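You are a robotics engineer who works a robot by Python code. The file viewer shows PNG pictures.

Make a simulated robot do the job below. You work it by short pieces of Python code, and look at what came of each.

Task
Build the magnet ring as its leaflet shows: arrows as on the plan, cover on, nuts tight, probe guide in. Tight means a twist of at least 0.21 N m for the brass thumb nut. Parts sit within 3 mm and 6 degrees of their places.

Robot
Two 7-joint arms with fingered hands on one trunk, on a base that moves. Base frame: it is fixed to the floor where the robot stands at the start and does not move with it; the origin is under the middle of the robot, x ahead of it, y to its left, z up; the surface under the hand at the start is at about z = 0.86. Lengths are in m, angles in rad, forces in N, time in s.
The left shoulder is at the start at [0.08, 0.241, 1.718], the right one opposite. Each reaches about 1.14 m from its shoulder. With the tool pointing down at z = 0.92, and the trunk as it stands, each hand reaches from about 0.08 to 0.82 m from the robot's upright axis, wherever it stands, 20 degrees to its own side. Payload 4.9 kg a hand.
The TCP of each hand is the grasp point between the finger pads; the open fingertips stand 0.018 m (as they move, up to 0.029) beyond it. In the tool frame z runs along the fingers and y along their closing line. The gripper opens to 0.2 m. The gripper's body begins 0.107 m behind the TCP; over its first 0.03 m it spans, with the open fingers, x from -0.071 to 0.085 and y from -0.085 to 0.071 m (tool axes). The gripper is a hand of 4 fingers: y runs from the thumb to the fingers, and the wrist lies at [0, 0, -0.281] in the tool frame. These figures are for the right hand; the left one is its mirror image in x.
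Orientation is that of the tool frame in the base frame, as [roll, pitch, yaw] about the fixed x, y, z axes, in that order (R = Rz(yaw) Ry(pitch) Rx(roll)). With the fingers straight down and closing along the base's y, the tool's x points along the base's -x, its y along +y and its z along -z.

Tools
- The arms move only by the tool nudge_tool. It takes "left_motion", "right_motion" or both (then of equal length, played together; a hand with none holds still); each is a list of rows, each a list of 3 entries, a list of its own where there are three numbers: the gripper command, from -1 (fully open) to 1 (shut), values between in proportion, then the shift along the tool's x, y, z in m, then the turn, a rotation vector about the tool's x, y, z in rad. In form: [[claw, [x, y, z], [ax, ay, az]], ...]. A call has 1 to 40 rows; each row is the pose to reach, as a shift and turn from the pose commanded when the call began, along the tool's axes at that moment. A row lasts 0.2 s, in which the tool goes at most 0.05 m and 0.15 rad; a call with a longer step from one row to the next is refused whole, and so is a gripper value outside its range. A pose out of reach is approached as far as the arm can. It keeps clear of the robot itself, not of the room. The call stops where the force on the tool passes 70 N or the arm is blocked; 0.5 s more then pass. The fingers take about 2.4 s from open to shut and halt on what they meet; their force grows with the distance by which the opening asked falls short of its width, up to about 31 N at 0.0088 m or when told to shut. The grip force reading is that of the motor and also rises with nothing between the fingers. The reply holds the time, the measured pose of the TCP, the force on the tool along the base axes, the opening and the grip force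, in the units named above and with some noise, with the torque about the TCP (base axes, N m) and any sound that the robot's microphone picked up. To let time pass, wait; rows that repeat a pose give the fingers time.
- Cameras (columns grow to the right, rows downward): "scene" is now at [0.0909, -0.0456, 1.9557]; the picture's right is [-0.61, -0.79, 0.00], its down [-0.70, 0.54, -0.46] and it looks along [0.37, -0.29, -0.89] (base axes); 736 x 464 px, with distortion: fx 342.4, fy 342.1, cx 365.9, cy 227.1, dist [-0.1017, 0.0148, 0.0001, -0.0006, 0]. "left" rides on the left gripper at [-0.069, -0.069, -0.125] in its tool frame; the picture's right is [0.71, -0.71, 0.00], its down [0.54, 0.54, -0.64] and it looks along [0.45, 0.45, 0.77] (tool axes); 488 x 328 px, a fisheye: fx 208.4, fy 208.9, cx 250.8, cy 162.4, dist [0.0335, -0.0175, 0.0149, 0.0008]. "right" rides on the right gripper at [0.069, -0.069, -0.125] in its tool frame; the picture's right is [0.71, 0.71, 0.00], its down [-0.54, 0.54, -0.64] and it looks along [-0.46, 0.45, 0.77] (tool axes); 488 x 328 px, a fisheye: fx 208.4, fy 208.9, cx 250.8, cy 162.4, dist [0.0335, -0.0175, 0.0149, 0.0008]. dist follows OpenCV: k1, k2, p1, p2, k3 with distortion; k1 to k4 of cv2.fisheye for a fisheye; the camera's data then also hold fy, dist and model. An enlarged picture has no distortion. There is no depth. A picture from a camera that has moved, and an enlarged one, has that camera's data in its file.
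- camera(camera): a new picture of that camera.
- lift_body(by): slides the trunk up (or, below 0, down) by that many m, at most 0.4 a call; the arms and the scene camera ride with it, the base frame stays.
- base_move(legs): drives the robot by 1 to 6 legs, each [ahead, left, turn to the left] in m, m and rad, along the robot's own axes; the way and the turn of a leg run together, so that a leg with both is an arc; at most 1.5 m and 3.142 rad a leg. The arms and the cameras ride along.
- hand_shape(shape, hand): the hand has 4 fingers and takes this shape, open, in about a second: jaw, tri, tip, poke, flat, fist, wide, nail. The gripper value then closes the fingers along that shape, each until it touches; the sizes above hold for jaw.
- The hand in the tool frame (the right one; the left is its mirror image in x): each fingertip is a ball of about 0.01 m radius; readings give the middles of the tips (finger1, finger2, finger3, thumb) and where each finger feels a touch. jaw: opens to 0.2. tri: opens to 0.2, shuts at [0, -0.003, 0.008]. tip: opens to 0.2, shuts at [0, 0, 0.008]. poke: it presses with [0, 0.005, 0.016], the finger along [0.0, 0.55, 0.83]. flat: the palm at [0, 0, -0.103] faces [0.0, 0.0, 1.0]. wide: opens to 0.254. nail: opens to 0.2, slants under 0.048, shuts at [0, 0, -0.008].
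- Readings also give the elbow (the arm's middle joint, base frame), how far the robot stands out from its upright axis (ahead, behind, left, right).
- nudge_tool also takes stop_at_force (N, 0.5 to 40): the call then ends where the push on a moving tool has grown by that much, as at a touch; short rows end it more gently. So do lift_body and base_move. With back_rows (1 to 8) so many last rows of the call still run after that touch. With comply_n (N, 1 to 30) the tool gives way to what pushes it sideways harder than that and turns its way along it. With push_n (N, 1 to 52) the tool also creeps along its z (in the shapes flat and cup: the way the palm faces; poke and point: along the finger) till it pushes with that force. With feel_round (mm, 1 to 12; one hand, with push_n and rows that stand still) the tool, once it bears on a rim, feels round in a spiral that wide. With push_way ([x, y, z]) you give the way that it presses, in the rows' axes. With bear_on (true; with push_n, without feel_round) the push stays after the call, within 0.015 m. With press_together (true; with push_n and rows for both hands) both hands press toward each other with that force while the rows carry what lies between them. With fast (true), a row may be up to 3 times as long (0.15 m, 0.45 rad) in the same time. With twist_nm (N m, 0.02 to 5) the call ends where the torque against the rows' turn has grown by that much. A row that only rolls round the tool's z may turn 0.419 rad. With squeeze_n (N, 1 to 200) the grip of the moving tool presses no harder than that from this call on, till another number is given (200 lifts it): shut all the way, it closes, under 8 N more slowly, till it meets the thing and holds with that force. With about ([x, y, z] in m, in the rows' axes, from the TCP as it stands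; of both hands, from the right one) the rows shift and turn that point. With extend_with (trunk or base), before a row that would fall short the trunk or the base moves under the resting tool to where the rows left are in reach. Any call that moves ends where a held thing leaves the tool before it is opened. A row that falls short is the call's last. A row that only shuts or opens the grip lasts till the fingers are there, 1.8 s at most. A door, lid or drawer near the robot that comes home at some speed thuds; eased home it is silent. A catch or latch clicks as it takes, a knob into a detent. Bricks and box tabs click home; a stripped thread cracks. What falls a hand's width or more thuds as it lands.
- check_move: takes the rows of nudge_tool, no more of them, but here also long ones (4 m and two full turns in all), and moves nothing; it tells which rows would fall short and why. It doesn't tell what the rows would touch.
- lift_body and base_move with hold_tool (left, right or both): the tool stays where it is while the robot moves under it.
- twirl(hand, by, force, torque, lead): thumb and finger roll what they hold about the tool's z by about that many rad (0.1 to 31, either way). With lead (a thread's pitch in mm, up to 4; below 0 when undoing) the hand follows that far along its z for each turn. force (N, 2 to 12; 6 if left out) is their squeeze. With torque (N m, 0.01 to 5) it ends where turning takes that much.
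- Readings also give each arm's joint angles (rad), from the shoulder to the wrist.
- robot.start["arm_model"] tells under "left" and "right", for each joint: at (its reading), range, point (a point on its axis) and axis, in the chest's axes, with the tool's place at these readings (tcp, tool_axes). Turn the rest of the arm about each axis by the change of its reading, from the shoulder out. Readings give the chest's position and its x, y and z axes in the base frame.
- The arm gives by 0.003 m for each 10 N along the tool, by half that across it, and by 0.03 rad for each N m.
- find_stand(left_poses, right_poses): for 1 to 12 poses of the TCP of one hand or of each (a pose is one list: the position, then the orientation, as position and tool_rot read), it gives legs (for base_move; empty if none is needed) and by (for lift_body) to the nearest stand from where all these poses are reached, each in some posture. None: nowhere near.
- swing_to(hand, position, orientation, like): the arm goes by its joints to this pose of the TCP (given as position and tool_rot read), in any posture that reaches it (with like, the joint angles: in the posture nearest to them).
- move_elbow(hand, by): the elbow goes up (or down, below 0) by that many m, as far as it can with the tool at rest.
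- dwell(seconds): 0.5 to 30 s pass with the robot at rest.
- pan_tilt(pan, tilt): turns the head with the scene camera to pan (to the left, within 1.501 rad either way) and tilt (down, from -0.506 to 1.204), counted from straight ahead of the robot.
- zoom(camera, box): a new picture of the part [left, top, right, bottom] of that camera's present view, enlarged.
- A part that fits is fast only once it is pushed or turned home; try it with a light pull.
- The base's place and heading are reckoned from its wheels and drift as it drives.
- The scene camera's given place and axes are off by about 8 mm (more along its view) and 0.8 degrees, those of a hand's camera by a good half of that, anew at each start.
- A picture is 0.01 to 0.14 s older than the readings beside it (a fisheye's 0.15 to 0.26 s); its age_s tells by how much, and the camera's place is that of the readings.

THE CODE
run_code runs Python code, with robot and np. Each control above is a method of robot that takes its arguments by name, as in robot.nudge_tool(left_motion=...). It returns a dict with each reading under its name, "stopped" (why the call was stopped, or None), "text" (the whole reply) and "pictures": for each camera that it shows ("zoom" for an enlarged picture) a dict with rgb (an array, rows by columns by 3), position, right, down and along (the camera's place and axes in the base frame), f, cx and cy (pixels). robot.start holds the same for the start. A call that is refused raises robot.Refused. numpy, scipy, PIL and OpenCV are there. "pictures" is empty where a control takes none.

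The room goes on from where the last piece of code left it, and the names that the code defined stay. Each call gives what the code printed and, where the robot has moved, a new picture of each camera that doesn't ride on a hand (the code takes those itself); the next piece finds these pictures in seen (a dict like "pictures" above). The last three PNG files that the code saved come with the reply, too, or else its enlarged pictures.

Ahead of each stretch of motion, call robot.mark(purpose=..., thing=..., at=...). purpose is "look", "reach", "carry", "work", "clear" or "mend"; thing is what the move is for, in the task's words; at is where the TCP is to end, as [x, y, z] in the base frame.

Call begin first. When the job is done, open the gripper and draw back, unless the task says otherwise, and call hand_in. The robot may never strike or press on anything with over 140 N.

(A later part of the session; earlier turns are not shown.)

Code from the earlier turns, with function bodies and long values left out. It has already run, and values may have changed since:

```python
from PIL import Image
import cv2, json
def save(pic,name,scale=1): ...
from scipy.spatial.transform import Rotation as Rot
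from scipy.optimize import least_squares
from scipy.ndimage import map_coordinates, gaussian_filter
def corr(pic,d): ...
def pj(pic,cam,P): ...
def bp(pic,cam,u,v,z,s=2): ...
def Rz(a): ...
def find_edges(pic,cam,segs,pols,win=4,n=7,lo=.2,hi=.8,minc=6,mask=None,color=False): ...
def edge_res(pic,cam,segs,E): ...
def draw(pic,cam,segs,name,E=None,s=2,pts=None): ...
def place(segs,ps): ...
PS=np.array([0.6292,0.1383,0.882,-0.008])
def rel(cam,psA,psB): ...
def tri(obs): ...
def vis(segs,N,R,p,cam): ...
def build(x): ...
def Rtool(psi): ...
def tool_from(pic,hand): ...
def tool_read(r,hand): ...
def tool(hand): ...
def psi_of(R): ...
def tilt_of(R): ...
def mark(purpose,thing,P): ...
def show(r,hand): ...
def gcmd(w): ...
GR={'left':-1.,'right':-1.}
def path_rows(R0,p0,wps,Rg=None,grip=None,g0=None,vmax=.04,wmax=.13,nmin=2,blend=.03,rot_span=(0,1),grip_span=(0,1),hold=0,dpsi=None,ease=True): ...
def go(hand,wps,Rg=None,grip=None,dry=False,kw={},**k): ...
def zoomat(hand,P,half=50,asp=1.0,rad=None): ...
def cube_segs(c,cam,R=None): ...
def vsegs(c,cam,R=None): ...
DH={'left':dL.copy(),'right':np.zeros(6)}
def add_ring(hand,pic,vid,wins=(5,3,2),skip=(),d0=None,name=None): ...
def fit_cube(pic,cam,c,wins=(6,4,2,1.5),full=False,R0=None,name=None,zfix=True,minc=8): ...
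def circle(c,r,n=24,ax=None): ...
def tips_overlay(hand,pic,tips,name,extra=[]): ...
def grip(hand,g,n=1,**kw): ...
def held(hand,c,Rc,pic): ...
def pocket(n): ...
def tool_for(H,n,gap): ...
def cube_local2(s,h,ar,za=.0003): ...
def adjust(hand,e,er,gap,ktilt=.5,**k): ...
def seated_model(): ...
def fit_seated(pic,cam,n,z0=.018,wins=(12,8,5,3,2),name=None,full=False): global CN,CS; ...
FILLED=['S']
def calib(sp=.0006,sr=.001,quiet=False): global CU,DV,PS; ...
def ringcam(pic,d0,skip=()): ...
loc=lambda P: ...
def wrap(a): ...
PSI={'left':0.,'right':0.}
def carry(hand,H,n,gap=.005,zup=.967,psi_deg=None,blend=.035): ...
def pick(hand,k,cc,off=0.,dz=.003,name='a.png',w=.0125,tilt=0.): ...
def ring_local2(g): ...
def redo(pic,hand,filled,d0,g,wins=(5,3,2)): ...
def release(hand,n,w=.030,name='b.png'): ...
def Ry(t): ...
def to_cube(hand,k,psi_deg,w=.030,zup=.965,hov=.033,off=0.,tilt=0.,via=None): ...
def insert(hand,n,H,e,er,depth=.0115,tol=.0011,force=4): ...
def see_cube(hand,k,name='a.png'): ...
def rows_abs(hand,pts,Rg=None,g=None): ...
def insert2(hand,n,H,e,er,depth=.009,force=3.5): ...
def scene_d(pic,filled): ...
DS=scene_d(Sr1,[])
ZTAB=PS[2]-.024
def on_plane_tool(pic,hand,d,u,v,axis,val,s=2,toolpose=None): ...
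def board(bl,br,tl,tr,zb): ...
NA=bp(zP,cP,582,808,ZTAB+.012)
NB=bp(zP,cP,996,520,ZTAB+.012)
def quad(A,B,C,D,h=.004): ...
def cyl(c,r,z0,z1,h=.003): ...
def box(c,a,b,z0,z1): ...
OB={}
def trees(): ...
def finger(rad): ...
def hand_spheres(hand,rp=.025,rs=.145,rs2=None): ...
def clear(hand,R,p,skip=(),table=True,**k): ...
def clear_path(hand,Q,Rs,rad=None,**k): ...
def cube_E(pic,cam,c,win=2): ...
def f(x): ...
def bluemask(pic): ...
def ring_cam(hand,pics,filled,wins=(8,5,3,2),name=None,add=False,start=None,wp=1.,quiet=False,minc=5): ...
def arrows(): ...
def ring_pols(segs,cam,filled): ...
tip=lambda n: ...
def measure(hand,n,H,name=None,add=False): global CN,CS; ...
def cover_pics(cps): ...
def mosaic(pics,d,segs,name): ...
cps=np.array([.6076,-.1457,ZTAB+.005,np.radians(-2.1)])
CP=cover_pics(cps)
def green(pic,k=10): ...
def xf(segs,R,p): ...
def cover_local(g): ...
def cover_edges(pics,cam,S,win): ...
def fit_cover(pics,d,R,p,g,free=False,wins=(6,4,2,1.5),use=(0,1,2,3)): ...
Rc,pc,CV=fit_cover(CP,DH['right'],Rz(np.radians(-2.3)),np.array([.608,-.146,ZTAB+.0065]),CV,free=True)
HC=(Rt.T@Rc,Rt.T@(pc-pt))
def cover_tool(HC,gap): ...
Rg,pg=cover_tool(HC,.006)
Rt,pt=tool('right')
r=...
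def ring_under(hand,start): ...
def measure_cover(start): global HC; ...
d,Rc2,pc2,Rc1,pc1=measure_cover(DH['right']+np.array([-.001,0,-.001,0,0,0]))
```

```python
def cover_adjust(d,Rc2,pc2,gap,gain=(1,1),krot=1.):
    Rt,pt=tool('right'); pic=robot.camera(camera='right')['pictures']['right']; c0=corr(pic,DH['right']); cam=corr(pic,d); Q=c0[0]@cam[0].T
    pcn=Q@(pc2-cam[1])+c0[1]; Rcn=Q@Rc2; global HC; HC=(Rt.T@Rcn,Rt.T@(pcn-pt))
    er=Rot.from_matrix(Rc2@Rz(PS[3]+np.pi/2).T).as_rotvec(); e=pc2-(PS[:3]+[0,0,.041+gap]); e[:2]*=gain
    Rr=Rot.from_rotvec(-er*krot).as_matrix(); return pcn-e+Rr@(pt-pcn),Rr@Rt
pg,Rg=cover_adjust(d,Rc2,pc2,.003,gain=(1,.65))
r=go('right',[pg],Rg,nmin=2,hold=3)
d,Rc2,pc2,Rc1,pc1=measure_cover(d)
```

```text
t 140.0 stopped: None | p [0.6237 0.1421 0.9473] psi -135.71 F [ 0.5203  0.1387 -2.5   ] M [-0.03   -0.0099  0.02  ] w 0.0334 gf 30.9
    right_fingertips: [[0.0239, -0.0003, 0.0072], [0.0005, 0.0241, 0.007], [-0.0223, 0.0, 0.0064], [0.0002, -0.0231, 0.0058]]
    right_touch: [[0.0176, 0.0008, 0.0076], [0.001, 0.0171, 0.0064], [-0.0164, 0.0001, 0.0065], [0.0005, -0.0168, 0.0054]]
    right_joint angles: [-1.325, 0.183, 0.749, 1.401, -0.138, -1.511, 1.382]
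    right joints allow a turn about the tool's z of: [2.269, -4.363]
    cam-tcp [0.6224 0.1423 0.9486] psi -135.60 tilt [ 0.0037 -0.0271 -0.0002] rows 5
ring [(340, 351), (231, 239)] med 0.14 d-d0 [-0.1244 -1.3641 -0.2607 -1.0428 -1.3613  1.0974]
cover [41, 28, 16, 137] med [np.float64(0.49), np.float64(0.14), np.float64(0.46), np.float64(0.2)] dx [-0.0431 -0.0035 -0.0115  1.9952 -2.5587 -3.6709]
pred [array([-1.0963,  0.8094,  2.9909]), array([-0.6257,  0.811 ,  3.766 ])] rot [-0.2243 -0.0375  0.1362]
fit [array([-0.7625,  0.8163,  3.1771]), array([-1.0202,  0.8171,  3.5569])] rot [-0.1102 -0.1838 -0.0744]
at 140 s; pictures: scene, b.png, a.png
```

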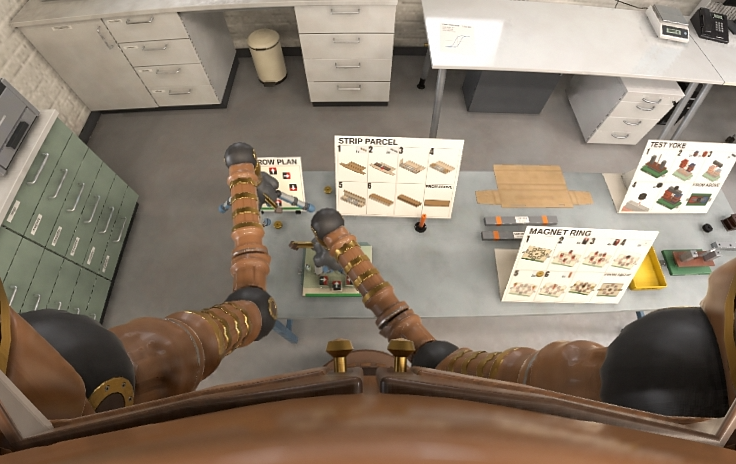

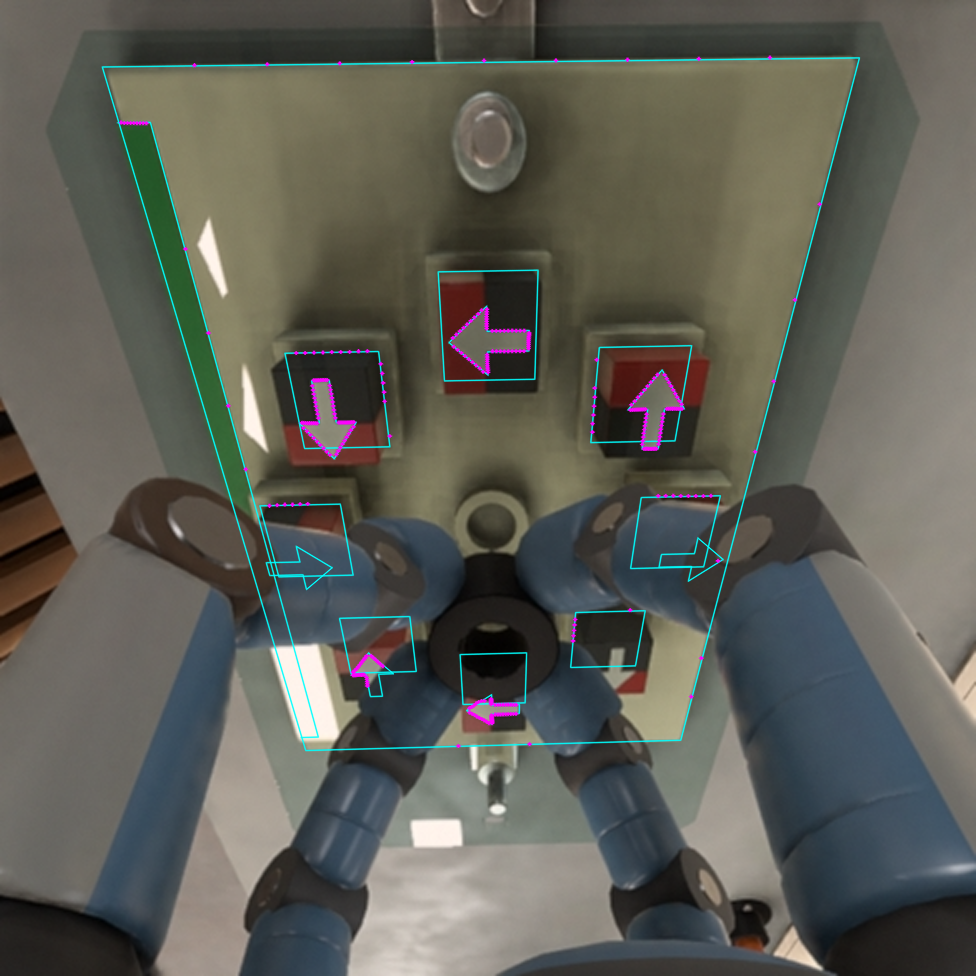

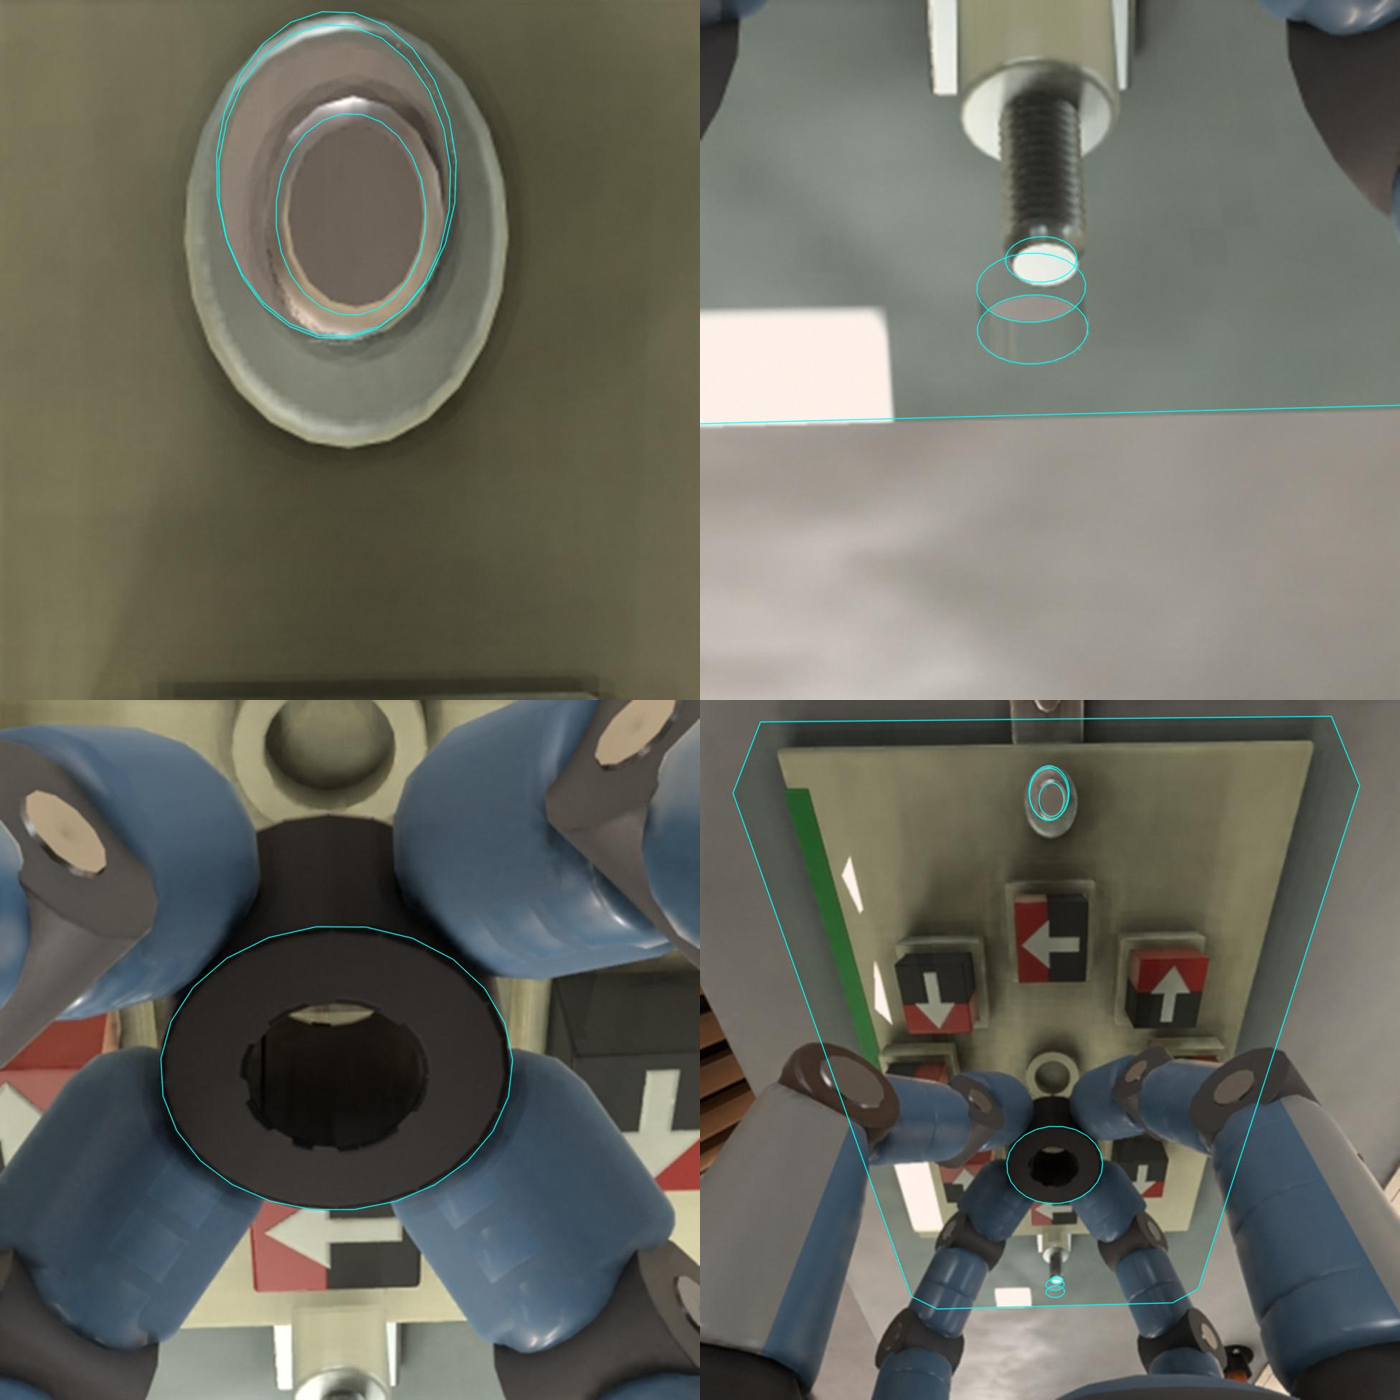

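```python
Rt,pt=tool('right'); xy=pt[:2]+[.0009,-.0007]
zs=pt[2]-np.array([.0005,.002,.004,.0065,.010,.014,.018,.021,.023])
r=robot.nudge_tool(right_motion=rows_abs('right',[np.r_[xy,z_] for z_ in zs]),stop_at_force=5); show(r,'right')
d,Rc2,pc2,Rc1,pc1=measure_cover(d)
```

```text
t 142.6 stopped: stopped in row 9 (right hand): the force on the tool changed by as much as was asked; the commanded pose now lies on the row's line, as far along as the tool got | p [0.625  0.1414 0.9263] psi -135.71 F [-0.159   0.3804  0.2   ] M [0.0261 0.0319 0.    ] w 0.0334 gf 31.4
    right_fingertips: [[0.0239, -0.0003, 0.0072], [0.0005, 0.0241, 0.007], [-0.0223, 0.0, 0.0064], [0.0002, -0.0231, 0.0058]]
    right_touch: [[0.0193, 0.0006, 0.0072], [0.0005, 0.0172, 0.0071], [-0.0157, 0.001, 0.0058], [0.0013, -0.0158, 0.0065]]
    right_joint angles: [-1.306, 0.194, 0.745, 1.34, -0.143, -1.457, 1.375]
    right joints allow a turn about the tool's z of: [2.269, -4.363]
    stopped in row 9 (right hand): the force on the tool changed by as much as was asked; the commanded pose now lies on the row's line, as far along as the tool got
ring [(336, 360), (213, 224)] med 0.15 d-d0 [-1.236  -1.5655 -0.5027 -0.689   0.3065  1.2822]
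cover [43, 26, 16, 144] med [np.float64(0.57), np.float64(0.75), np.float64(0.37), np.float64(0.23)] dx [-0.1644 -0.0151  0.0477  4.1717 -3.6109 -1.3978]
pred [array([  0.2947,  -0.1398, -17.6839]), array([  0.8271,  -0.1384, -16.9817])] rot [-0.2032  0.0492  0.154 ]
fit [array([  0.2873,  -0.1333, -17.2235]), array([  0.5419,  -0.1334, -17.3466])] rot [ 0.0355 -0.1579  0.0736]
at 143 s; pictures: scene, b.png, a.png
```

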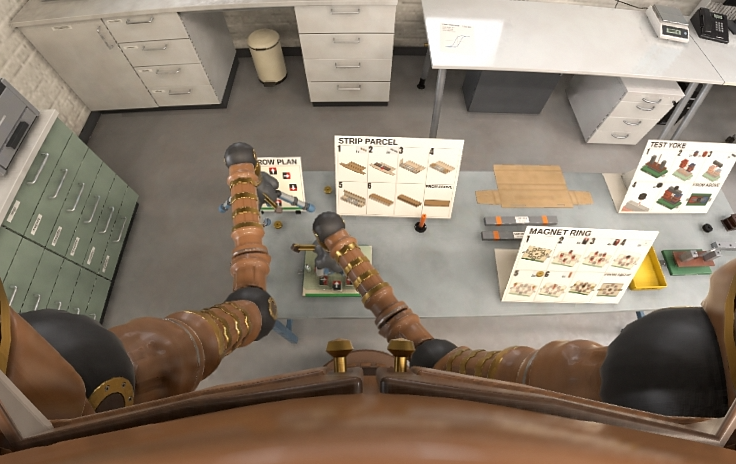

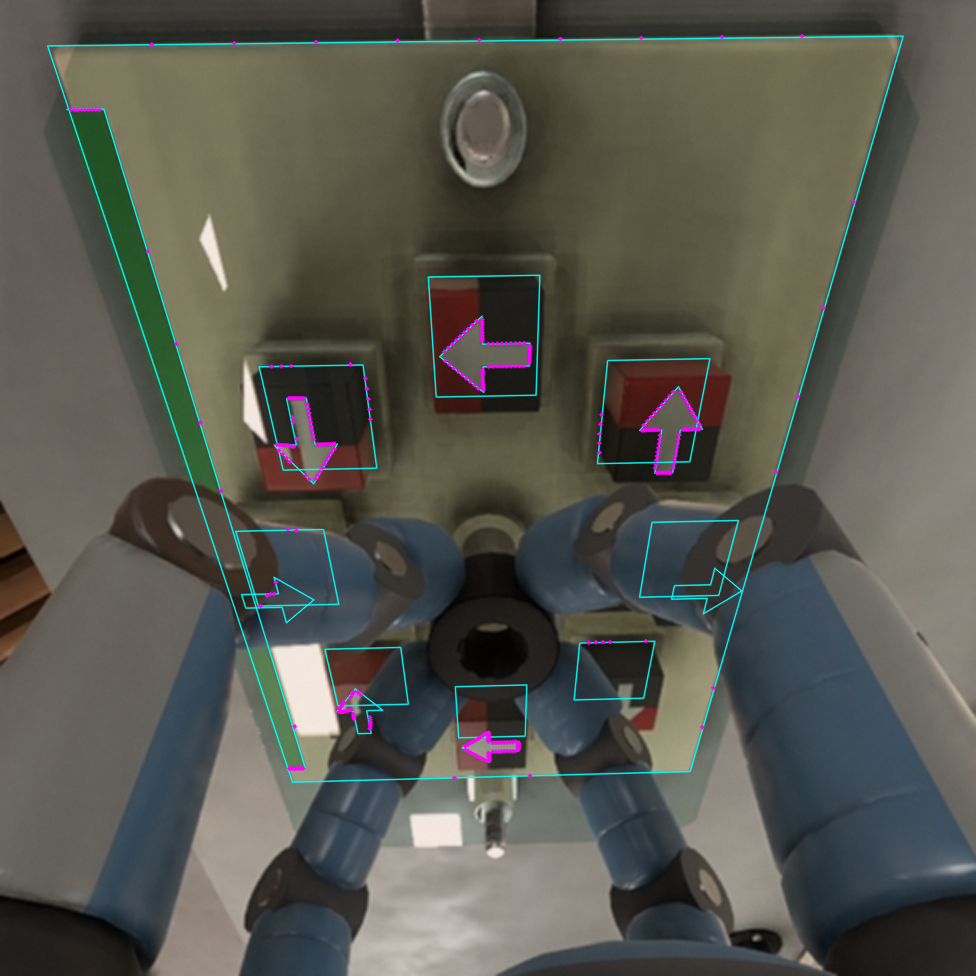

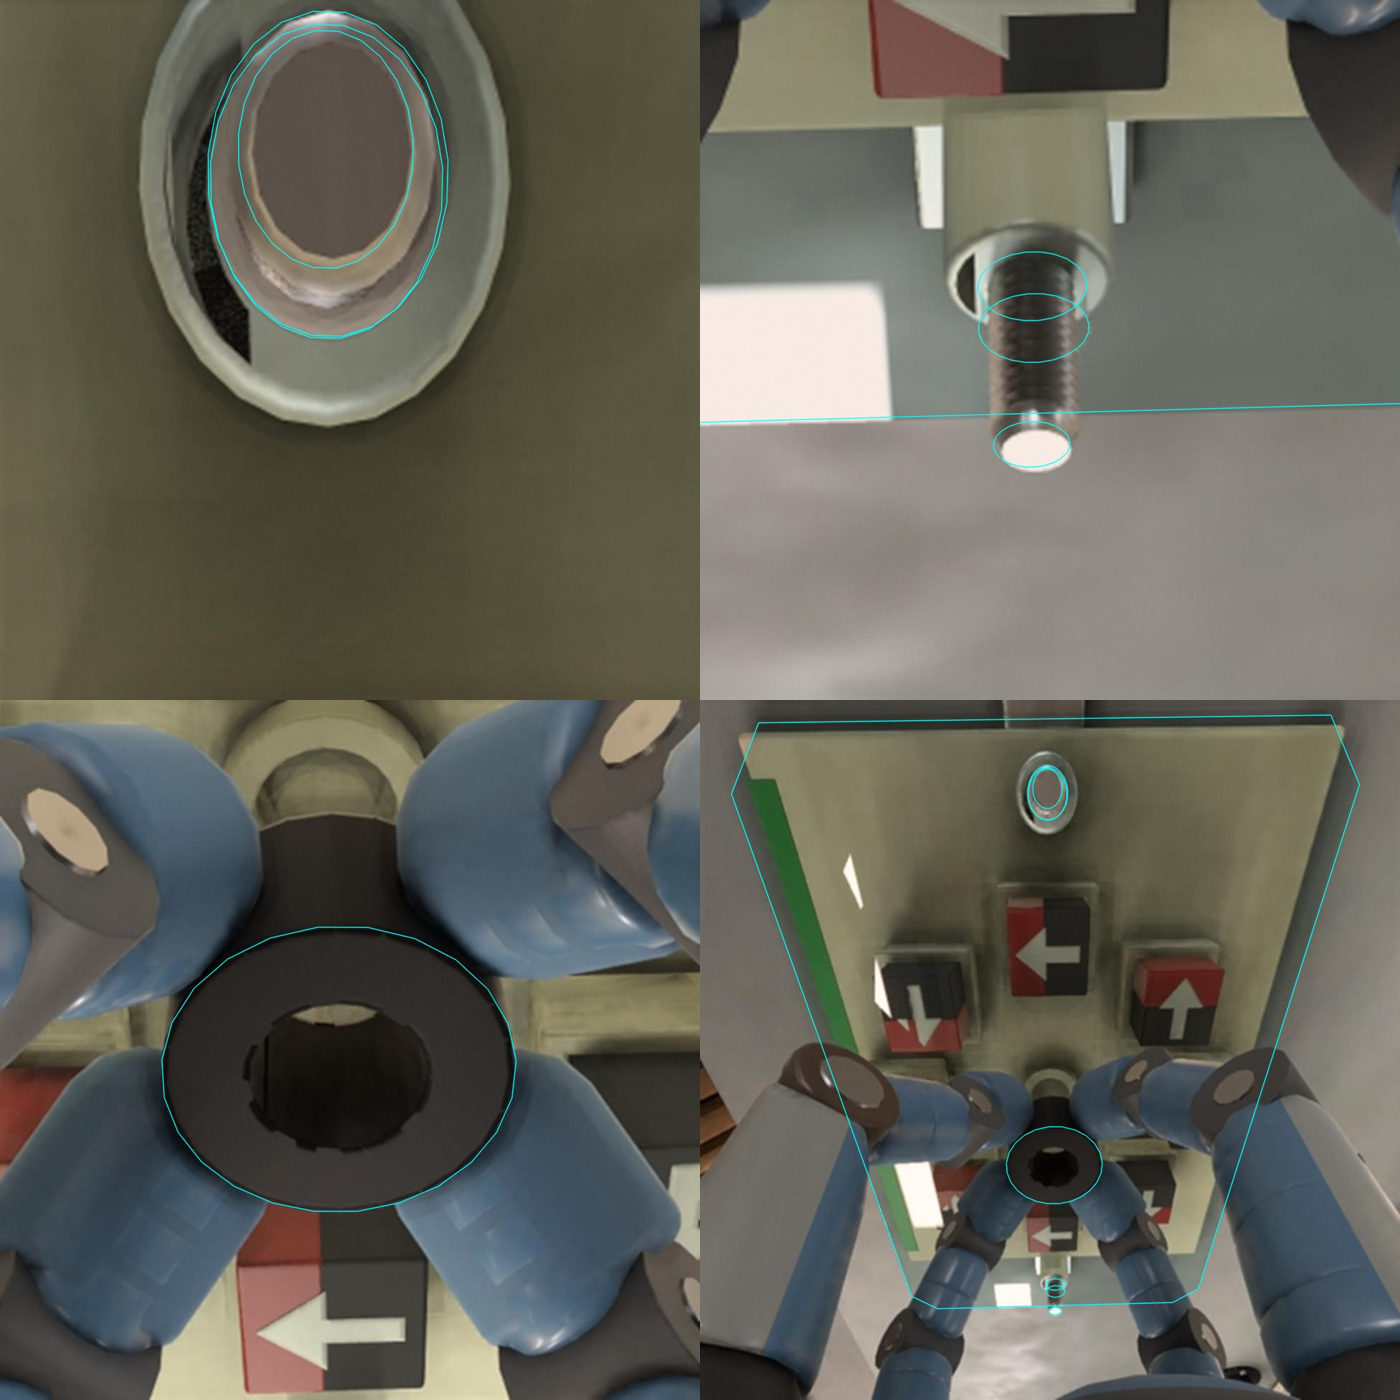

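```python
del OB['hub']
OB['cover']=np.vstack([box(PS,.0775,.1117,.9015,.9065),cyl(PS[:2],.017,.906,.9285)]); trees()
Rt,pt=tool('right'); park=np.array([.765,-.19,1.1])
mark('clear','cover',park)
r=grip('right',gcmd(.046))
rows,Q,Rs=path_rows(Rt,pt,[np.r_[pt[:2],1.02],park],Rtool(np.radians(-135)),gcmd(.046),GR['right'],blend=.06,vmax=.042)
clear_path('right',Q[1:],Rs[1:],rp=.033,rs=.033)
r=go('right',[np.r_[pt[:2],1.02],park],Rtool(np.radians(-135)),blend=.06,vmax=.042)
zRing8=robot.zoom(camera='scene',box=[292,238,384,302])['pictures']['zoom']; save(zRing8,'a.png',2)
zN=zoomat('left',NA,rad=.03); save(zN,'b.png',2)
zNs=robot.zoom(camera='scene',box=[262,213,296,237])['pictures']['zoom']; save(zNs,'c.png',2)
```

```text
t 144.1 stopped: None | p [0.625  0.1414 0.9268] psi -135.71 F [-0.042  -0.7799  1.9   ] M [0.0102 0.07   0.02  ] w 0.0456 gf 0.1
    right_fingertips: [[0.0315, 0.0001, 0.0082], [0.0002, 0.033, 0.008], [-0.032, 0.0, 0.0085], [0.0003, -0.0319, 0.0078]]
    right_touch: [-, -, [-0.03, -0.0062, 0.0186], [-0.0057, -0.0345, 0.0182]]
    right_joint angles: [-1.306, 0.194, 0.745, 1.34, -0.143, -1.459, 1.375]
    right joints allow a turn about the tool's z of: [2.269, -4.363]
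right {'ring': (13, 's-', 0), 'cover': (3, 's+', 0), 'table': (53, 's-', 0)}
t 147.9 stopped: None | p [ 0.7642 -0.1924  1.0963] psi -135.25 F [ 0.2595 -0.1806  0.2   ] M [ 0.0179 -0.024   0.02  ] w 0.0457 gf 0.0
    right_fingertips: [[0.0315, 0.0001, 0.0082], [0.0002, 0.033, 0.008], [-0.0321, -0.0003, 0.0087], [0.0003, -0.0319, 0.0078]]
    right_joint angles: [-0.721, 0.312, 0.897, 1.67, -0.246, -1.859, 0.562]
    right joints allow a turn about the tool's z of: [3.142, -3.665]
    cam-tcp [ 0.7642 -0.1918  1.0974] psi -135.15 tilt [0.0051 0.0011 0.    ] rows 16
at 148 s; pictures: scene, a.png, b.png, c.png
```

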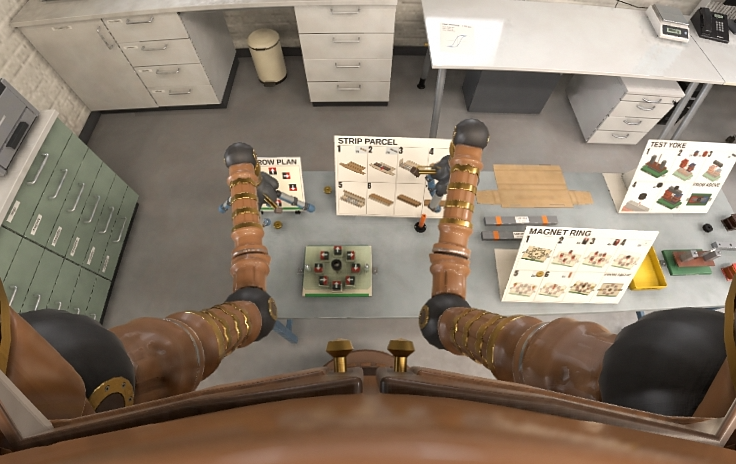

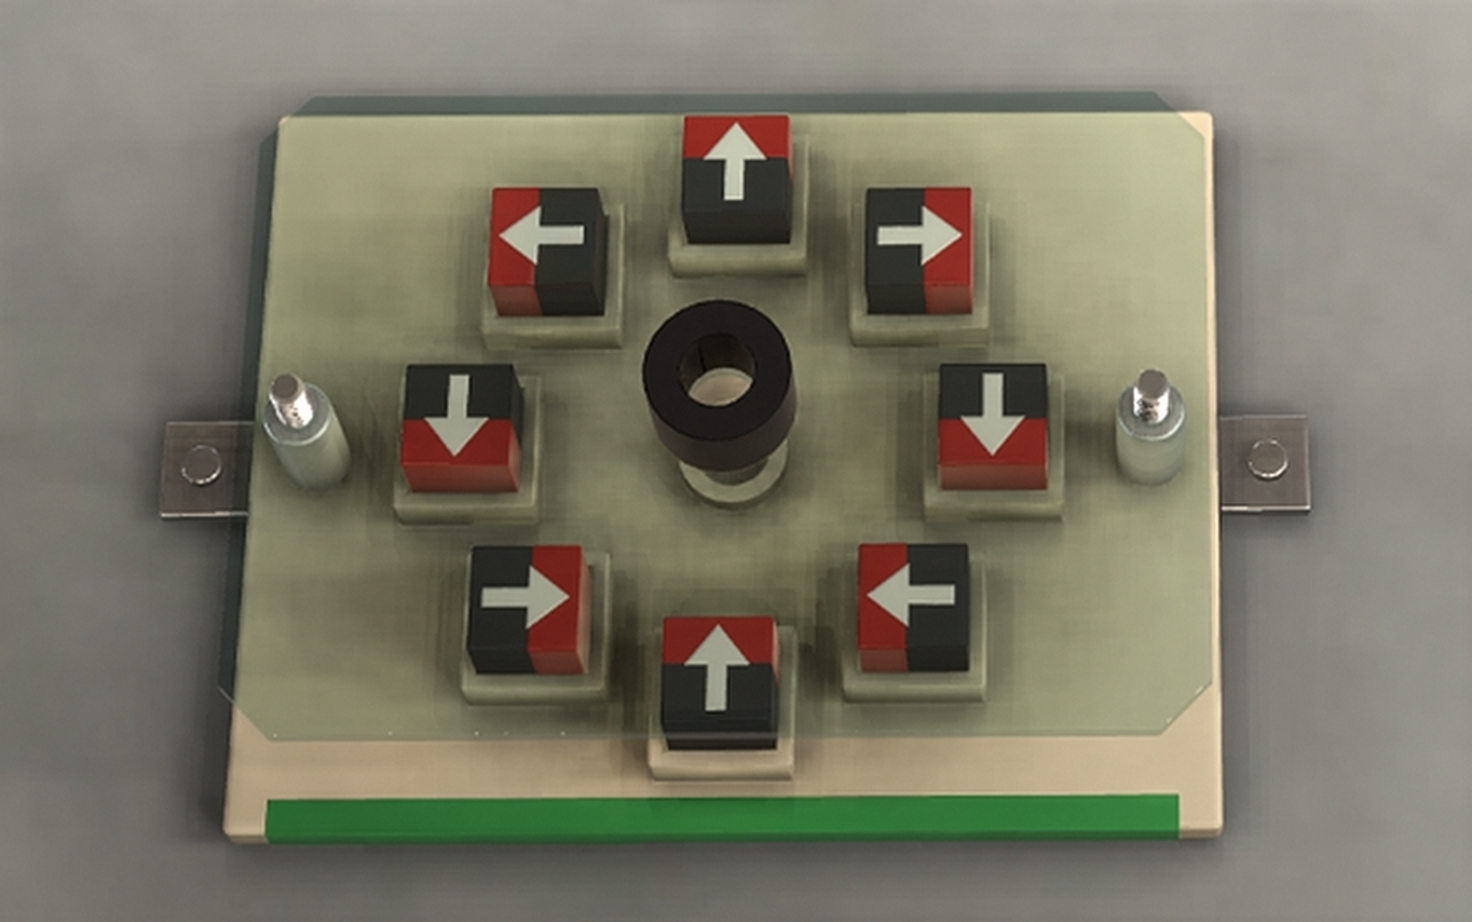

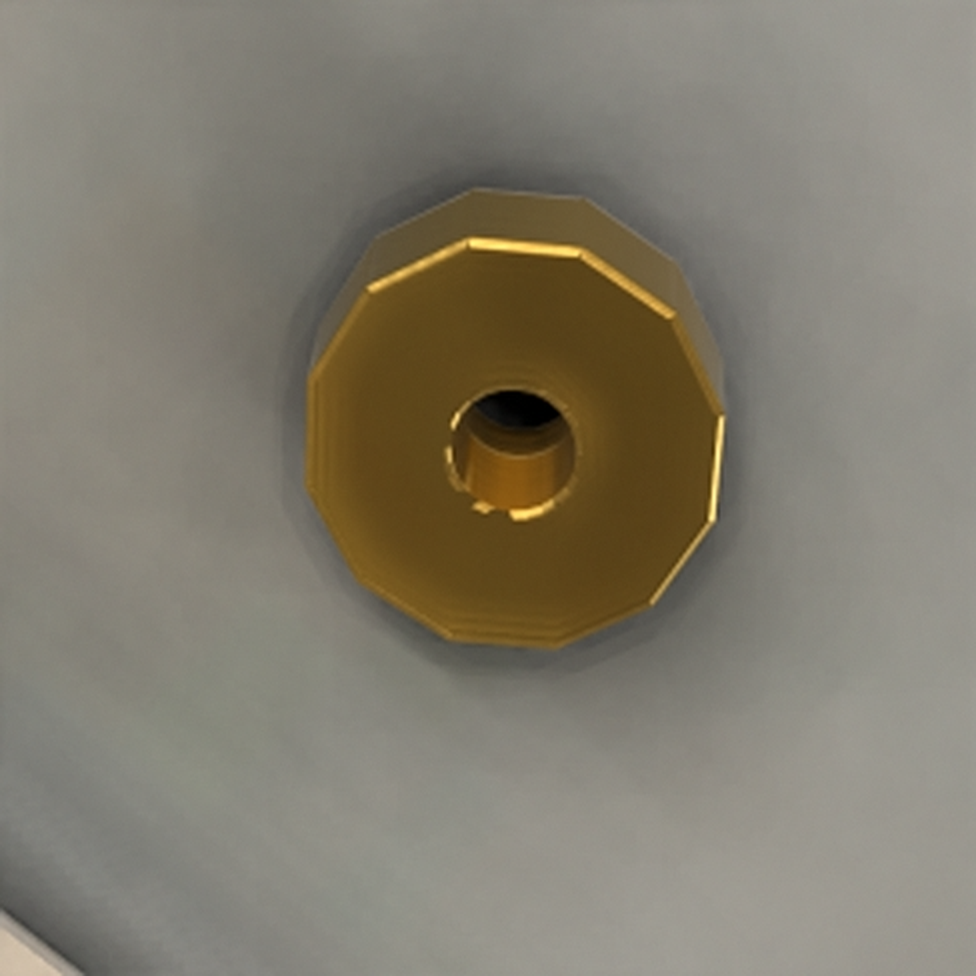

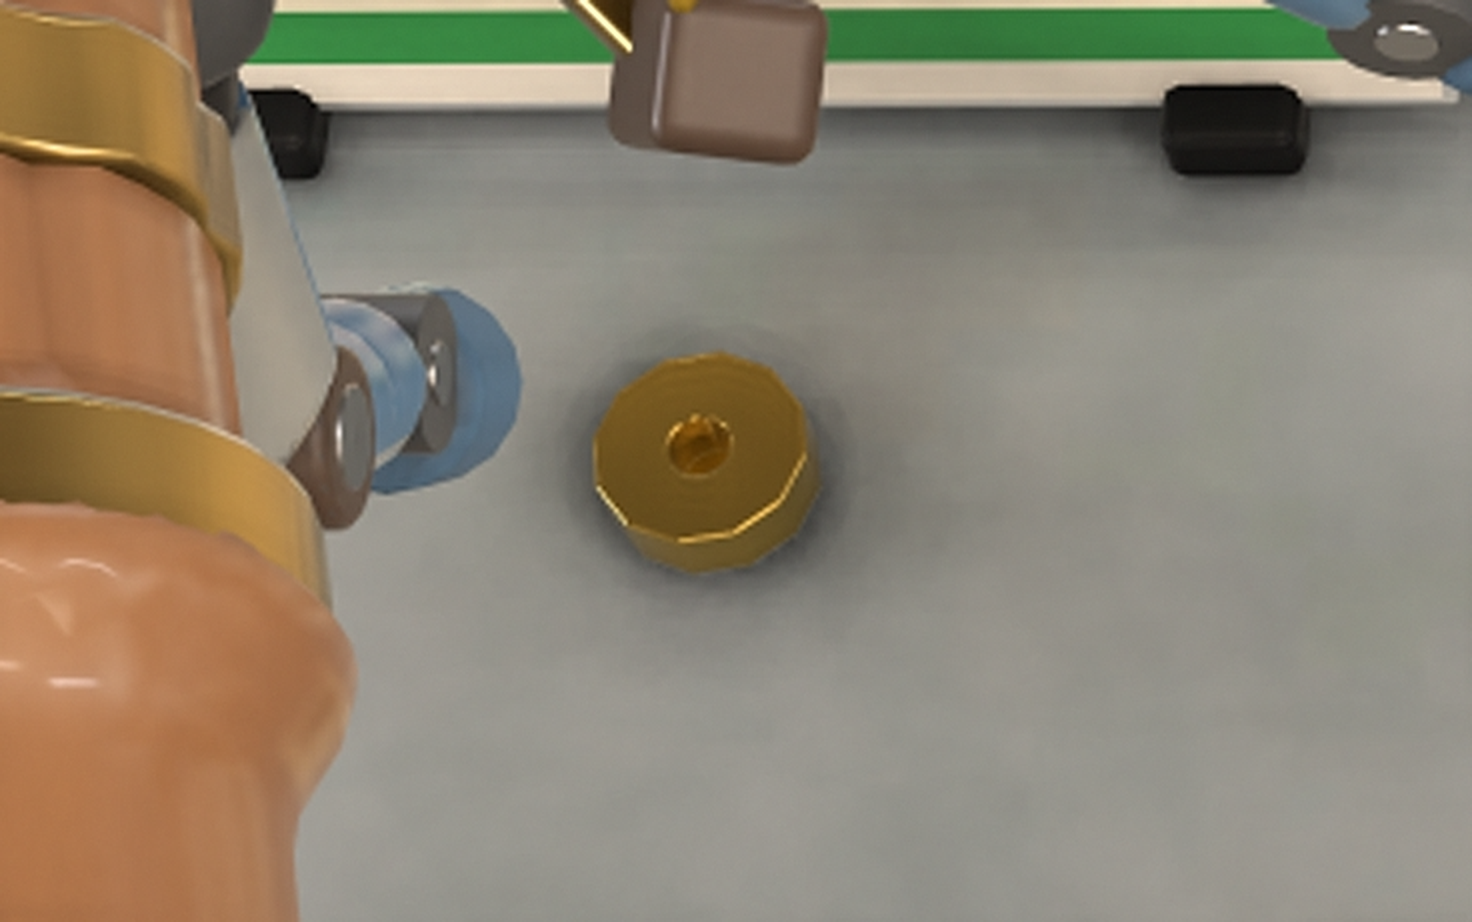

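```python
import inspect
print(DH,DS,GR,PSI,NA,NB)
r=robot.camera(camera='scene'); save(r['pictures']['scene'],'s.png',2)
r=robot.camera(camera='left'); save(r['pictures']['left'],'l.png',2)
```

```text
{'left': array([ 0.0017,  0.0037,  0.001 , -0.0029, -0.0062,  0.0033]), 'right': array([0.0014, 0.0042, 0.0038, 0.0027, 0.0005, 0.0004])} [-0.0019  0.0014 -0.0194 -0.0017  0.0022  0.002 ] {'left': 0.55, 'right': 0.54} {'left': -1.5707963267948966, 'right': np.float64(-2.3474678439323733)} [0.8001 0.3667 0.8708] [0.9498 0.1902 0.8708]
at 148 s; pictures: s.png, l.png
```

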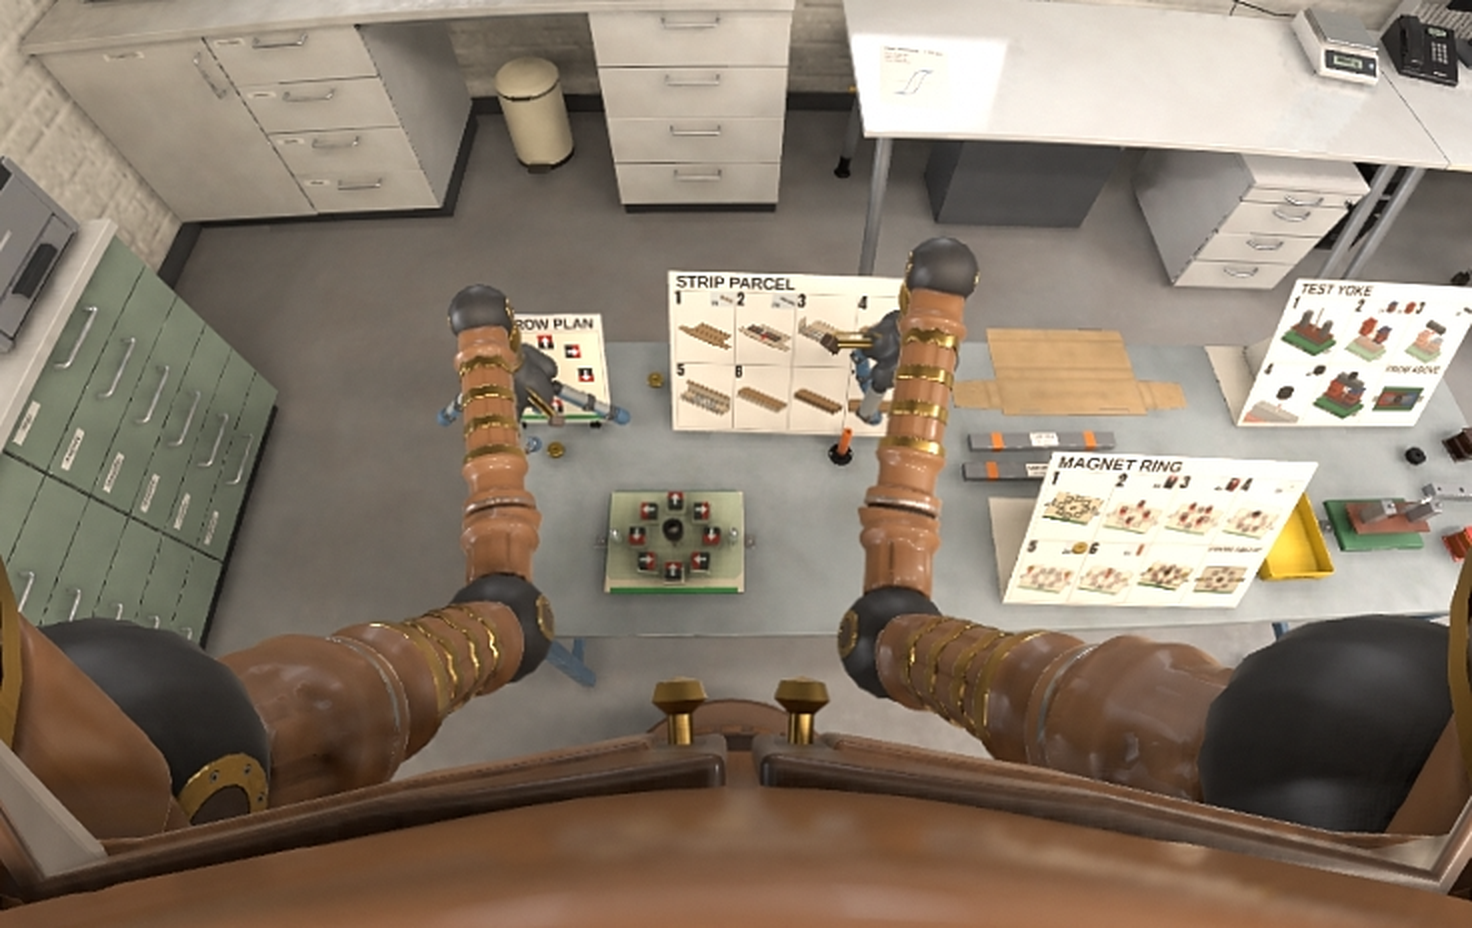

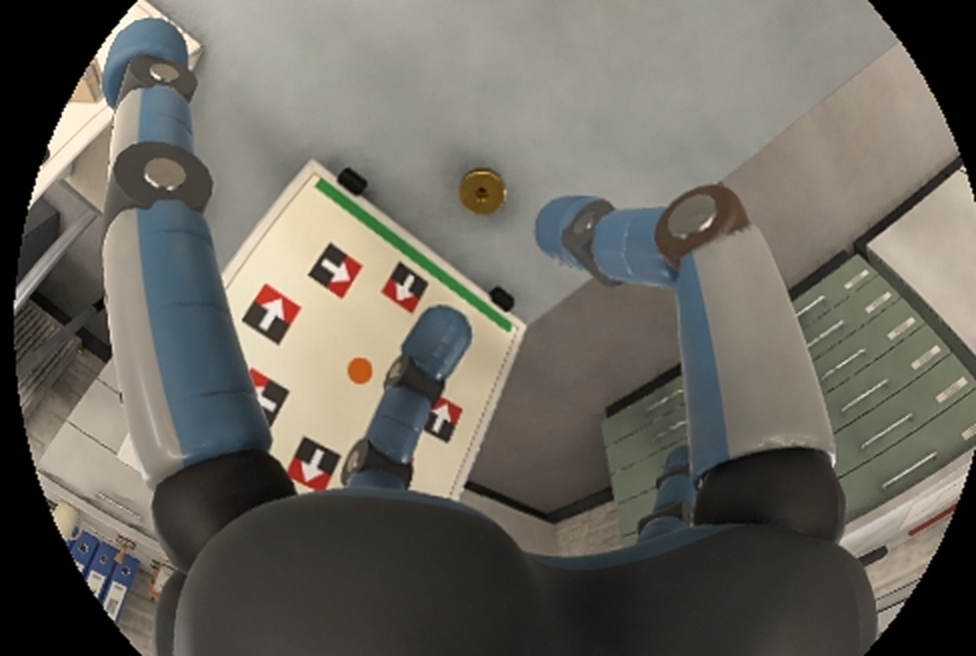

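```python
print(zN['f'],zN['rgb'].shape,zNs['f'],zNs['rgb'].shape)
save(zN,'a.png',2); save(zNs,'b.png',2)
```

```text
1820.4 (488, 488, 3) 4439.6 (461, 736, 3)
at 148 s; pictures: a.png, b.png
```

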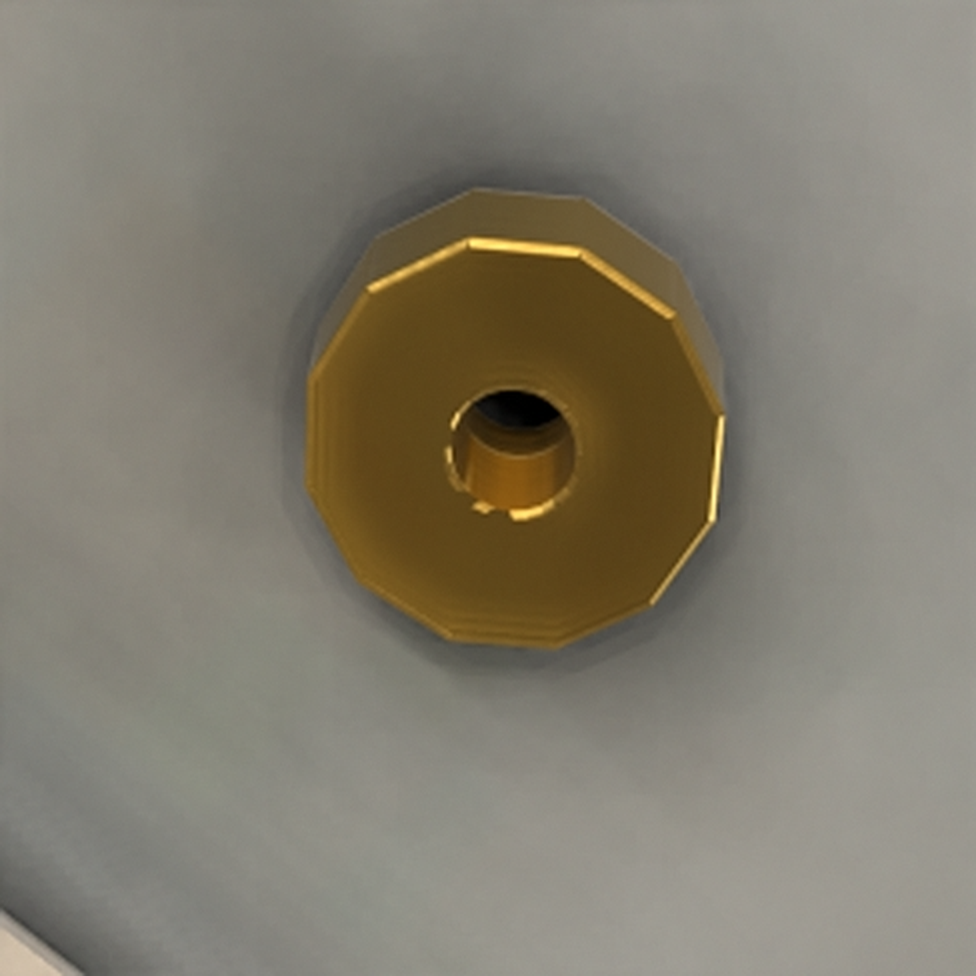

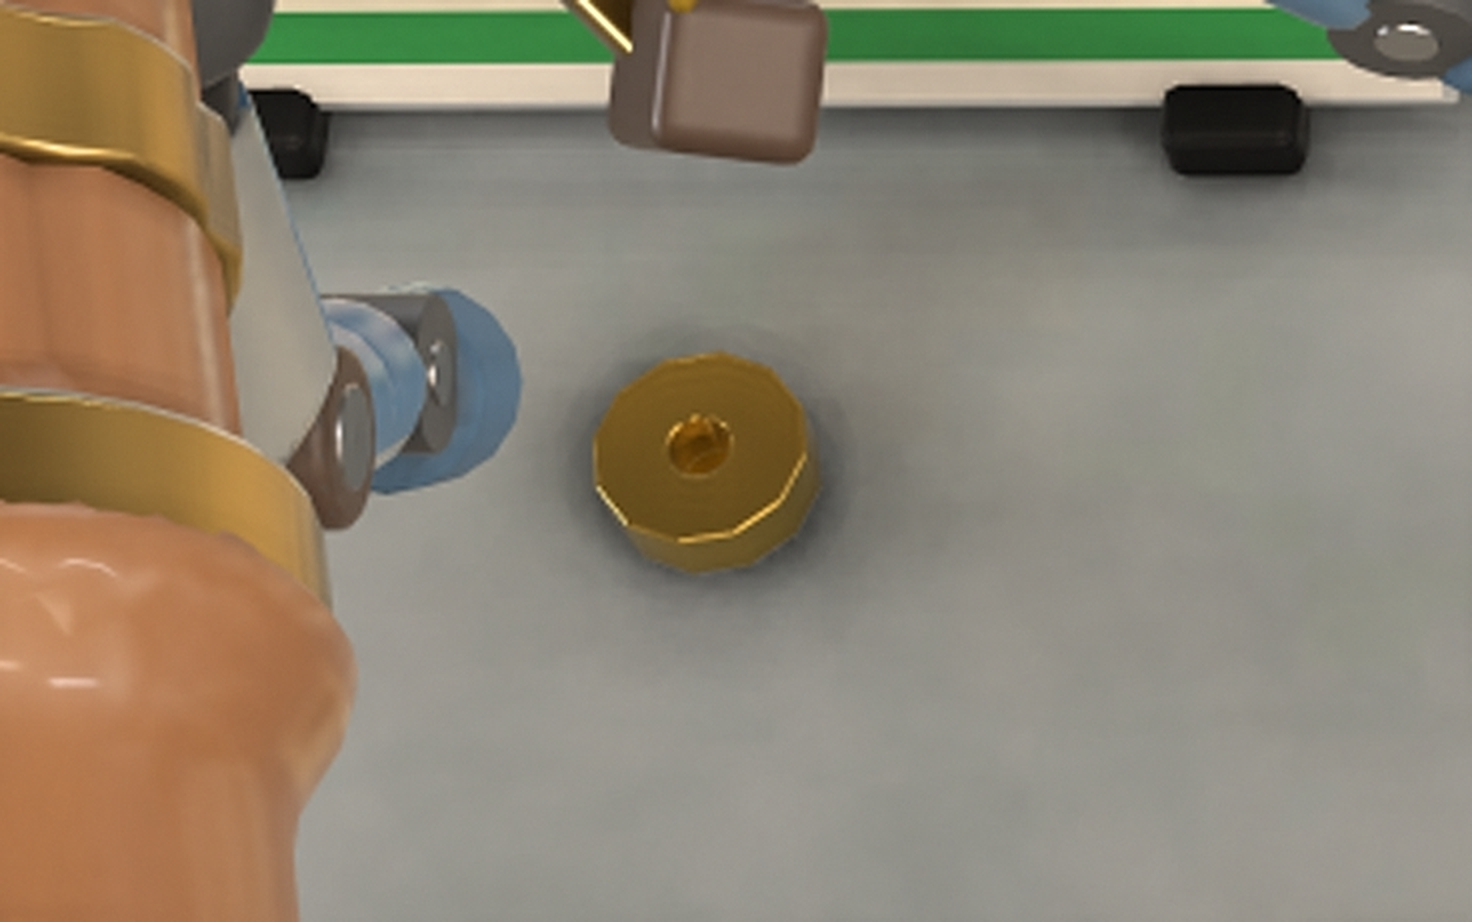

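```python
top=np.array([(470,239),(583,250),(675,316),(724,414),(717,521),(654,604),(558,647),(449,639),(358,579),(306,488),(309,378),(367,287)],float)
bot={0:(477,188),1:(585,198),2:(675,260),11:(379,234)}
cam=corr(zN,DH['left'])
def model(x,k,z): 
    a=x[4]-k*np.pi/6; return np.array([x[0]+x[2]*np.cos(a),x[1]+x[2]*np.sin(a),z])
def F(x):
    r_=[]
    for k in range(12): r_+=list((pj(zN,cam,model(x,k,ZTAB+x[3]))[0]+.5)*2-.5-top[k])
    for k,b in bot.items(): r_+=list((pj(zN,cam,model(x,k,ZTAB))[0]+.5)*2-.5-np.array(b))
    return np.array(r_)
P0=bp(zN,cam,*top[0],ZTAB+.012); 
s=least_squares(F,[NA[0],NA[1],.015,.012,np.arctan2(P0[1]-NA[1],P0[0]-NA[0])],x_scale=1e-3); print(s.x[:4]*1e3,np.degrees(s.x[4]),np.degrees(s.x[4])%30,np.abs(s.fun).max())
NUTA=s.x.copy()
h=s.x[3]
print('hole',bp(zN,cam,449,455,ZTAB+h),bp(zN,cam,579,455,ZTAB+h),bp(zN,cam,514,390,ZTAB+h),bp(zN,cam,514,518,ZTAB+h))
cs=corr(zNs,DS); print(bp(zNs,cs,700,446,ZTAB+h), np.linalg.norm(bp(zNs,cs,594,450,ZTAB+h)-bp(zNs,cs,808,445,ZTAB+h)))
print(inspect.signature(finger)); print(finger(.025)); 
r=robot.zoom(camera='scene',box=[500,220,665,310]); save(r['pictures']['zoom'],'a.png',2)
r=robot.zoom(camera='scene',box=[505,262,585,302]); save(r['pictures']['zoom'],'b.png',2)
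```

```text
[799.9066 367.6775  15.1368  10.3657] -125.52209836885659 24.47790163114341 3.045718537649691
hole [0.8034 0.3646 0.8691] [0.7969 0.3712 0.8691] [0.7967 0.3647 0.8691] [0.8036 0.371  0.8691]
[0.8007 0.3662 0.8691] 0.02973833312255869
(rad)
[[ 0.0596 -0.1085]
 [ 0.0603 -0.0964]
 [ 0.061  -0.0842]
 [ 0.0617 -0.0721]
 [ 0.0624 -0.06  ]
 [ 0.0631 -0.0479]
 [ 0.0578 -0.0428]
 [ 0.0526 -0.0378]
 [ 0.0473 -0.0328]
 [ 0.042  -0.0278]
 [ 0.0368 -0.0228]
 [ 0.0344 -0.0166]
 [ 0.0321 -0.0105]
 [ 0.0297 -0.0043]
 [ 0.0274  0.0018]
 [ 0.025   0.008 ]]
at 148 s; pictures: a.png, b.png
```

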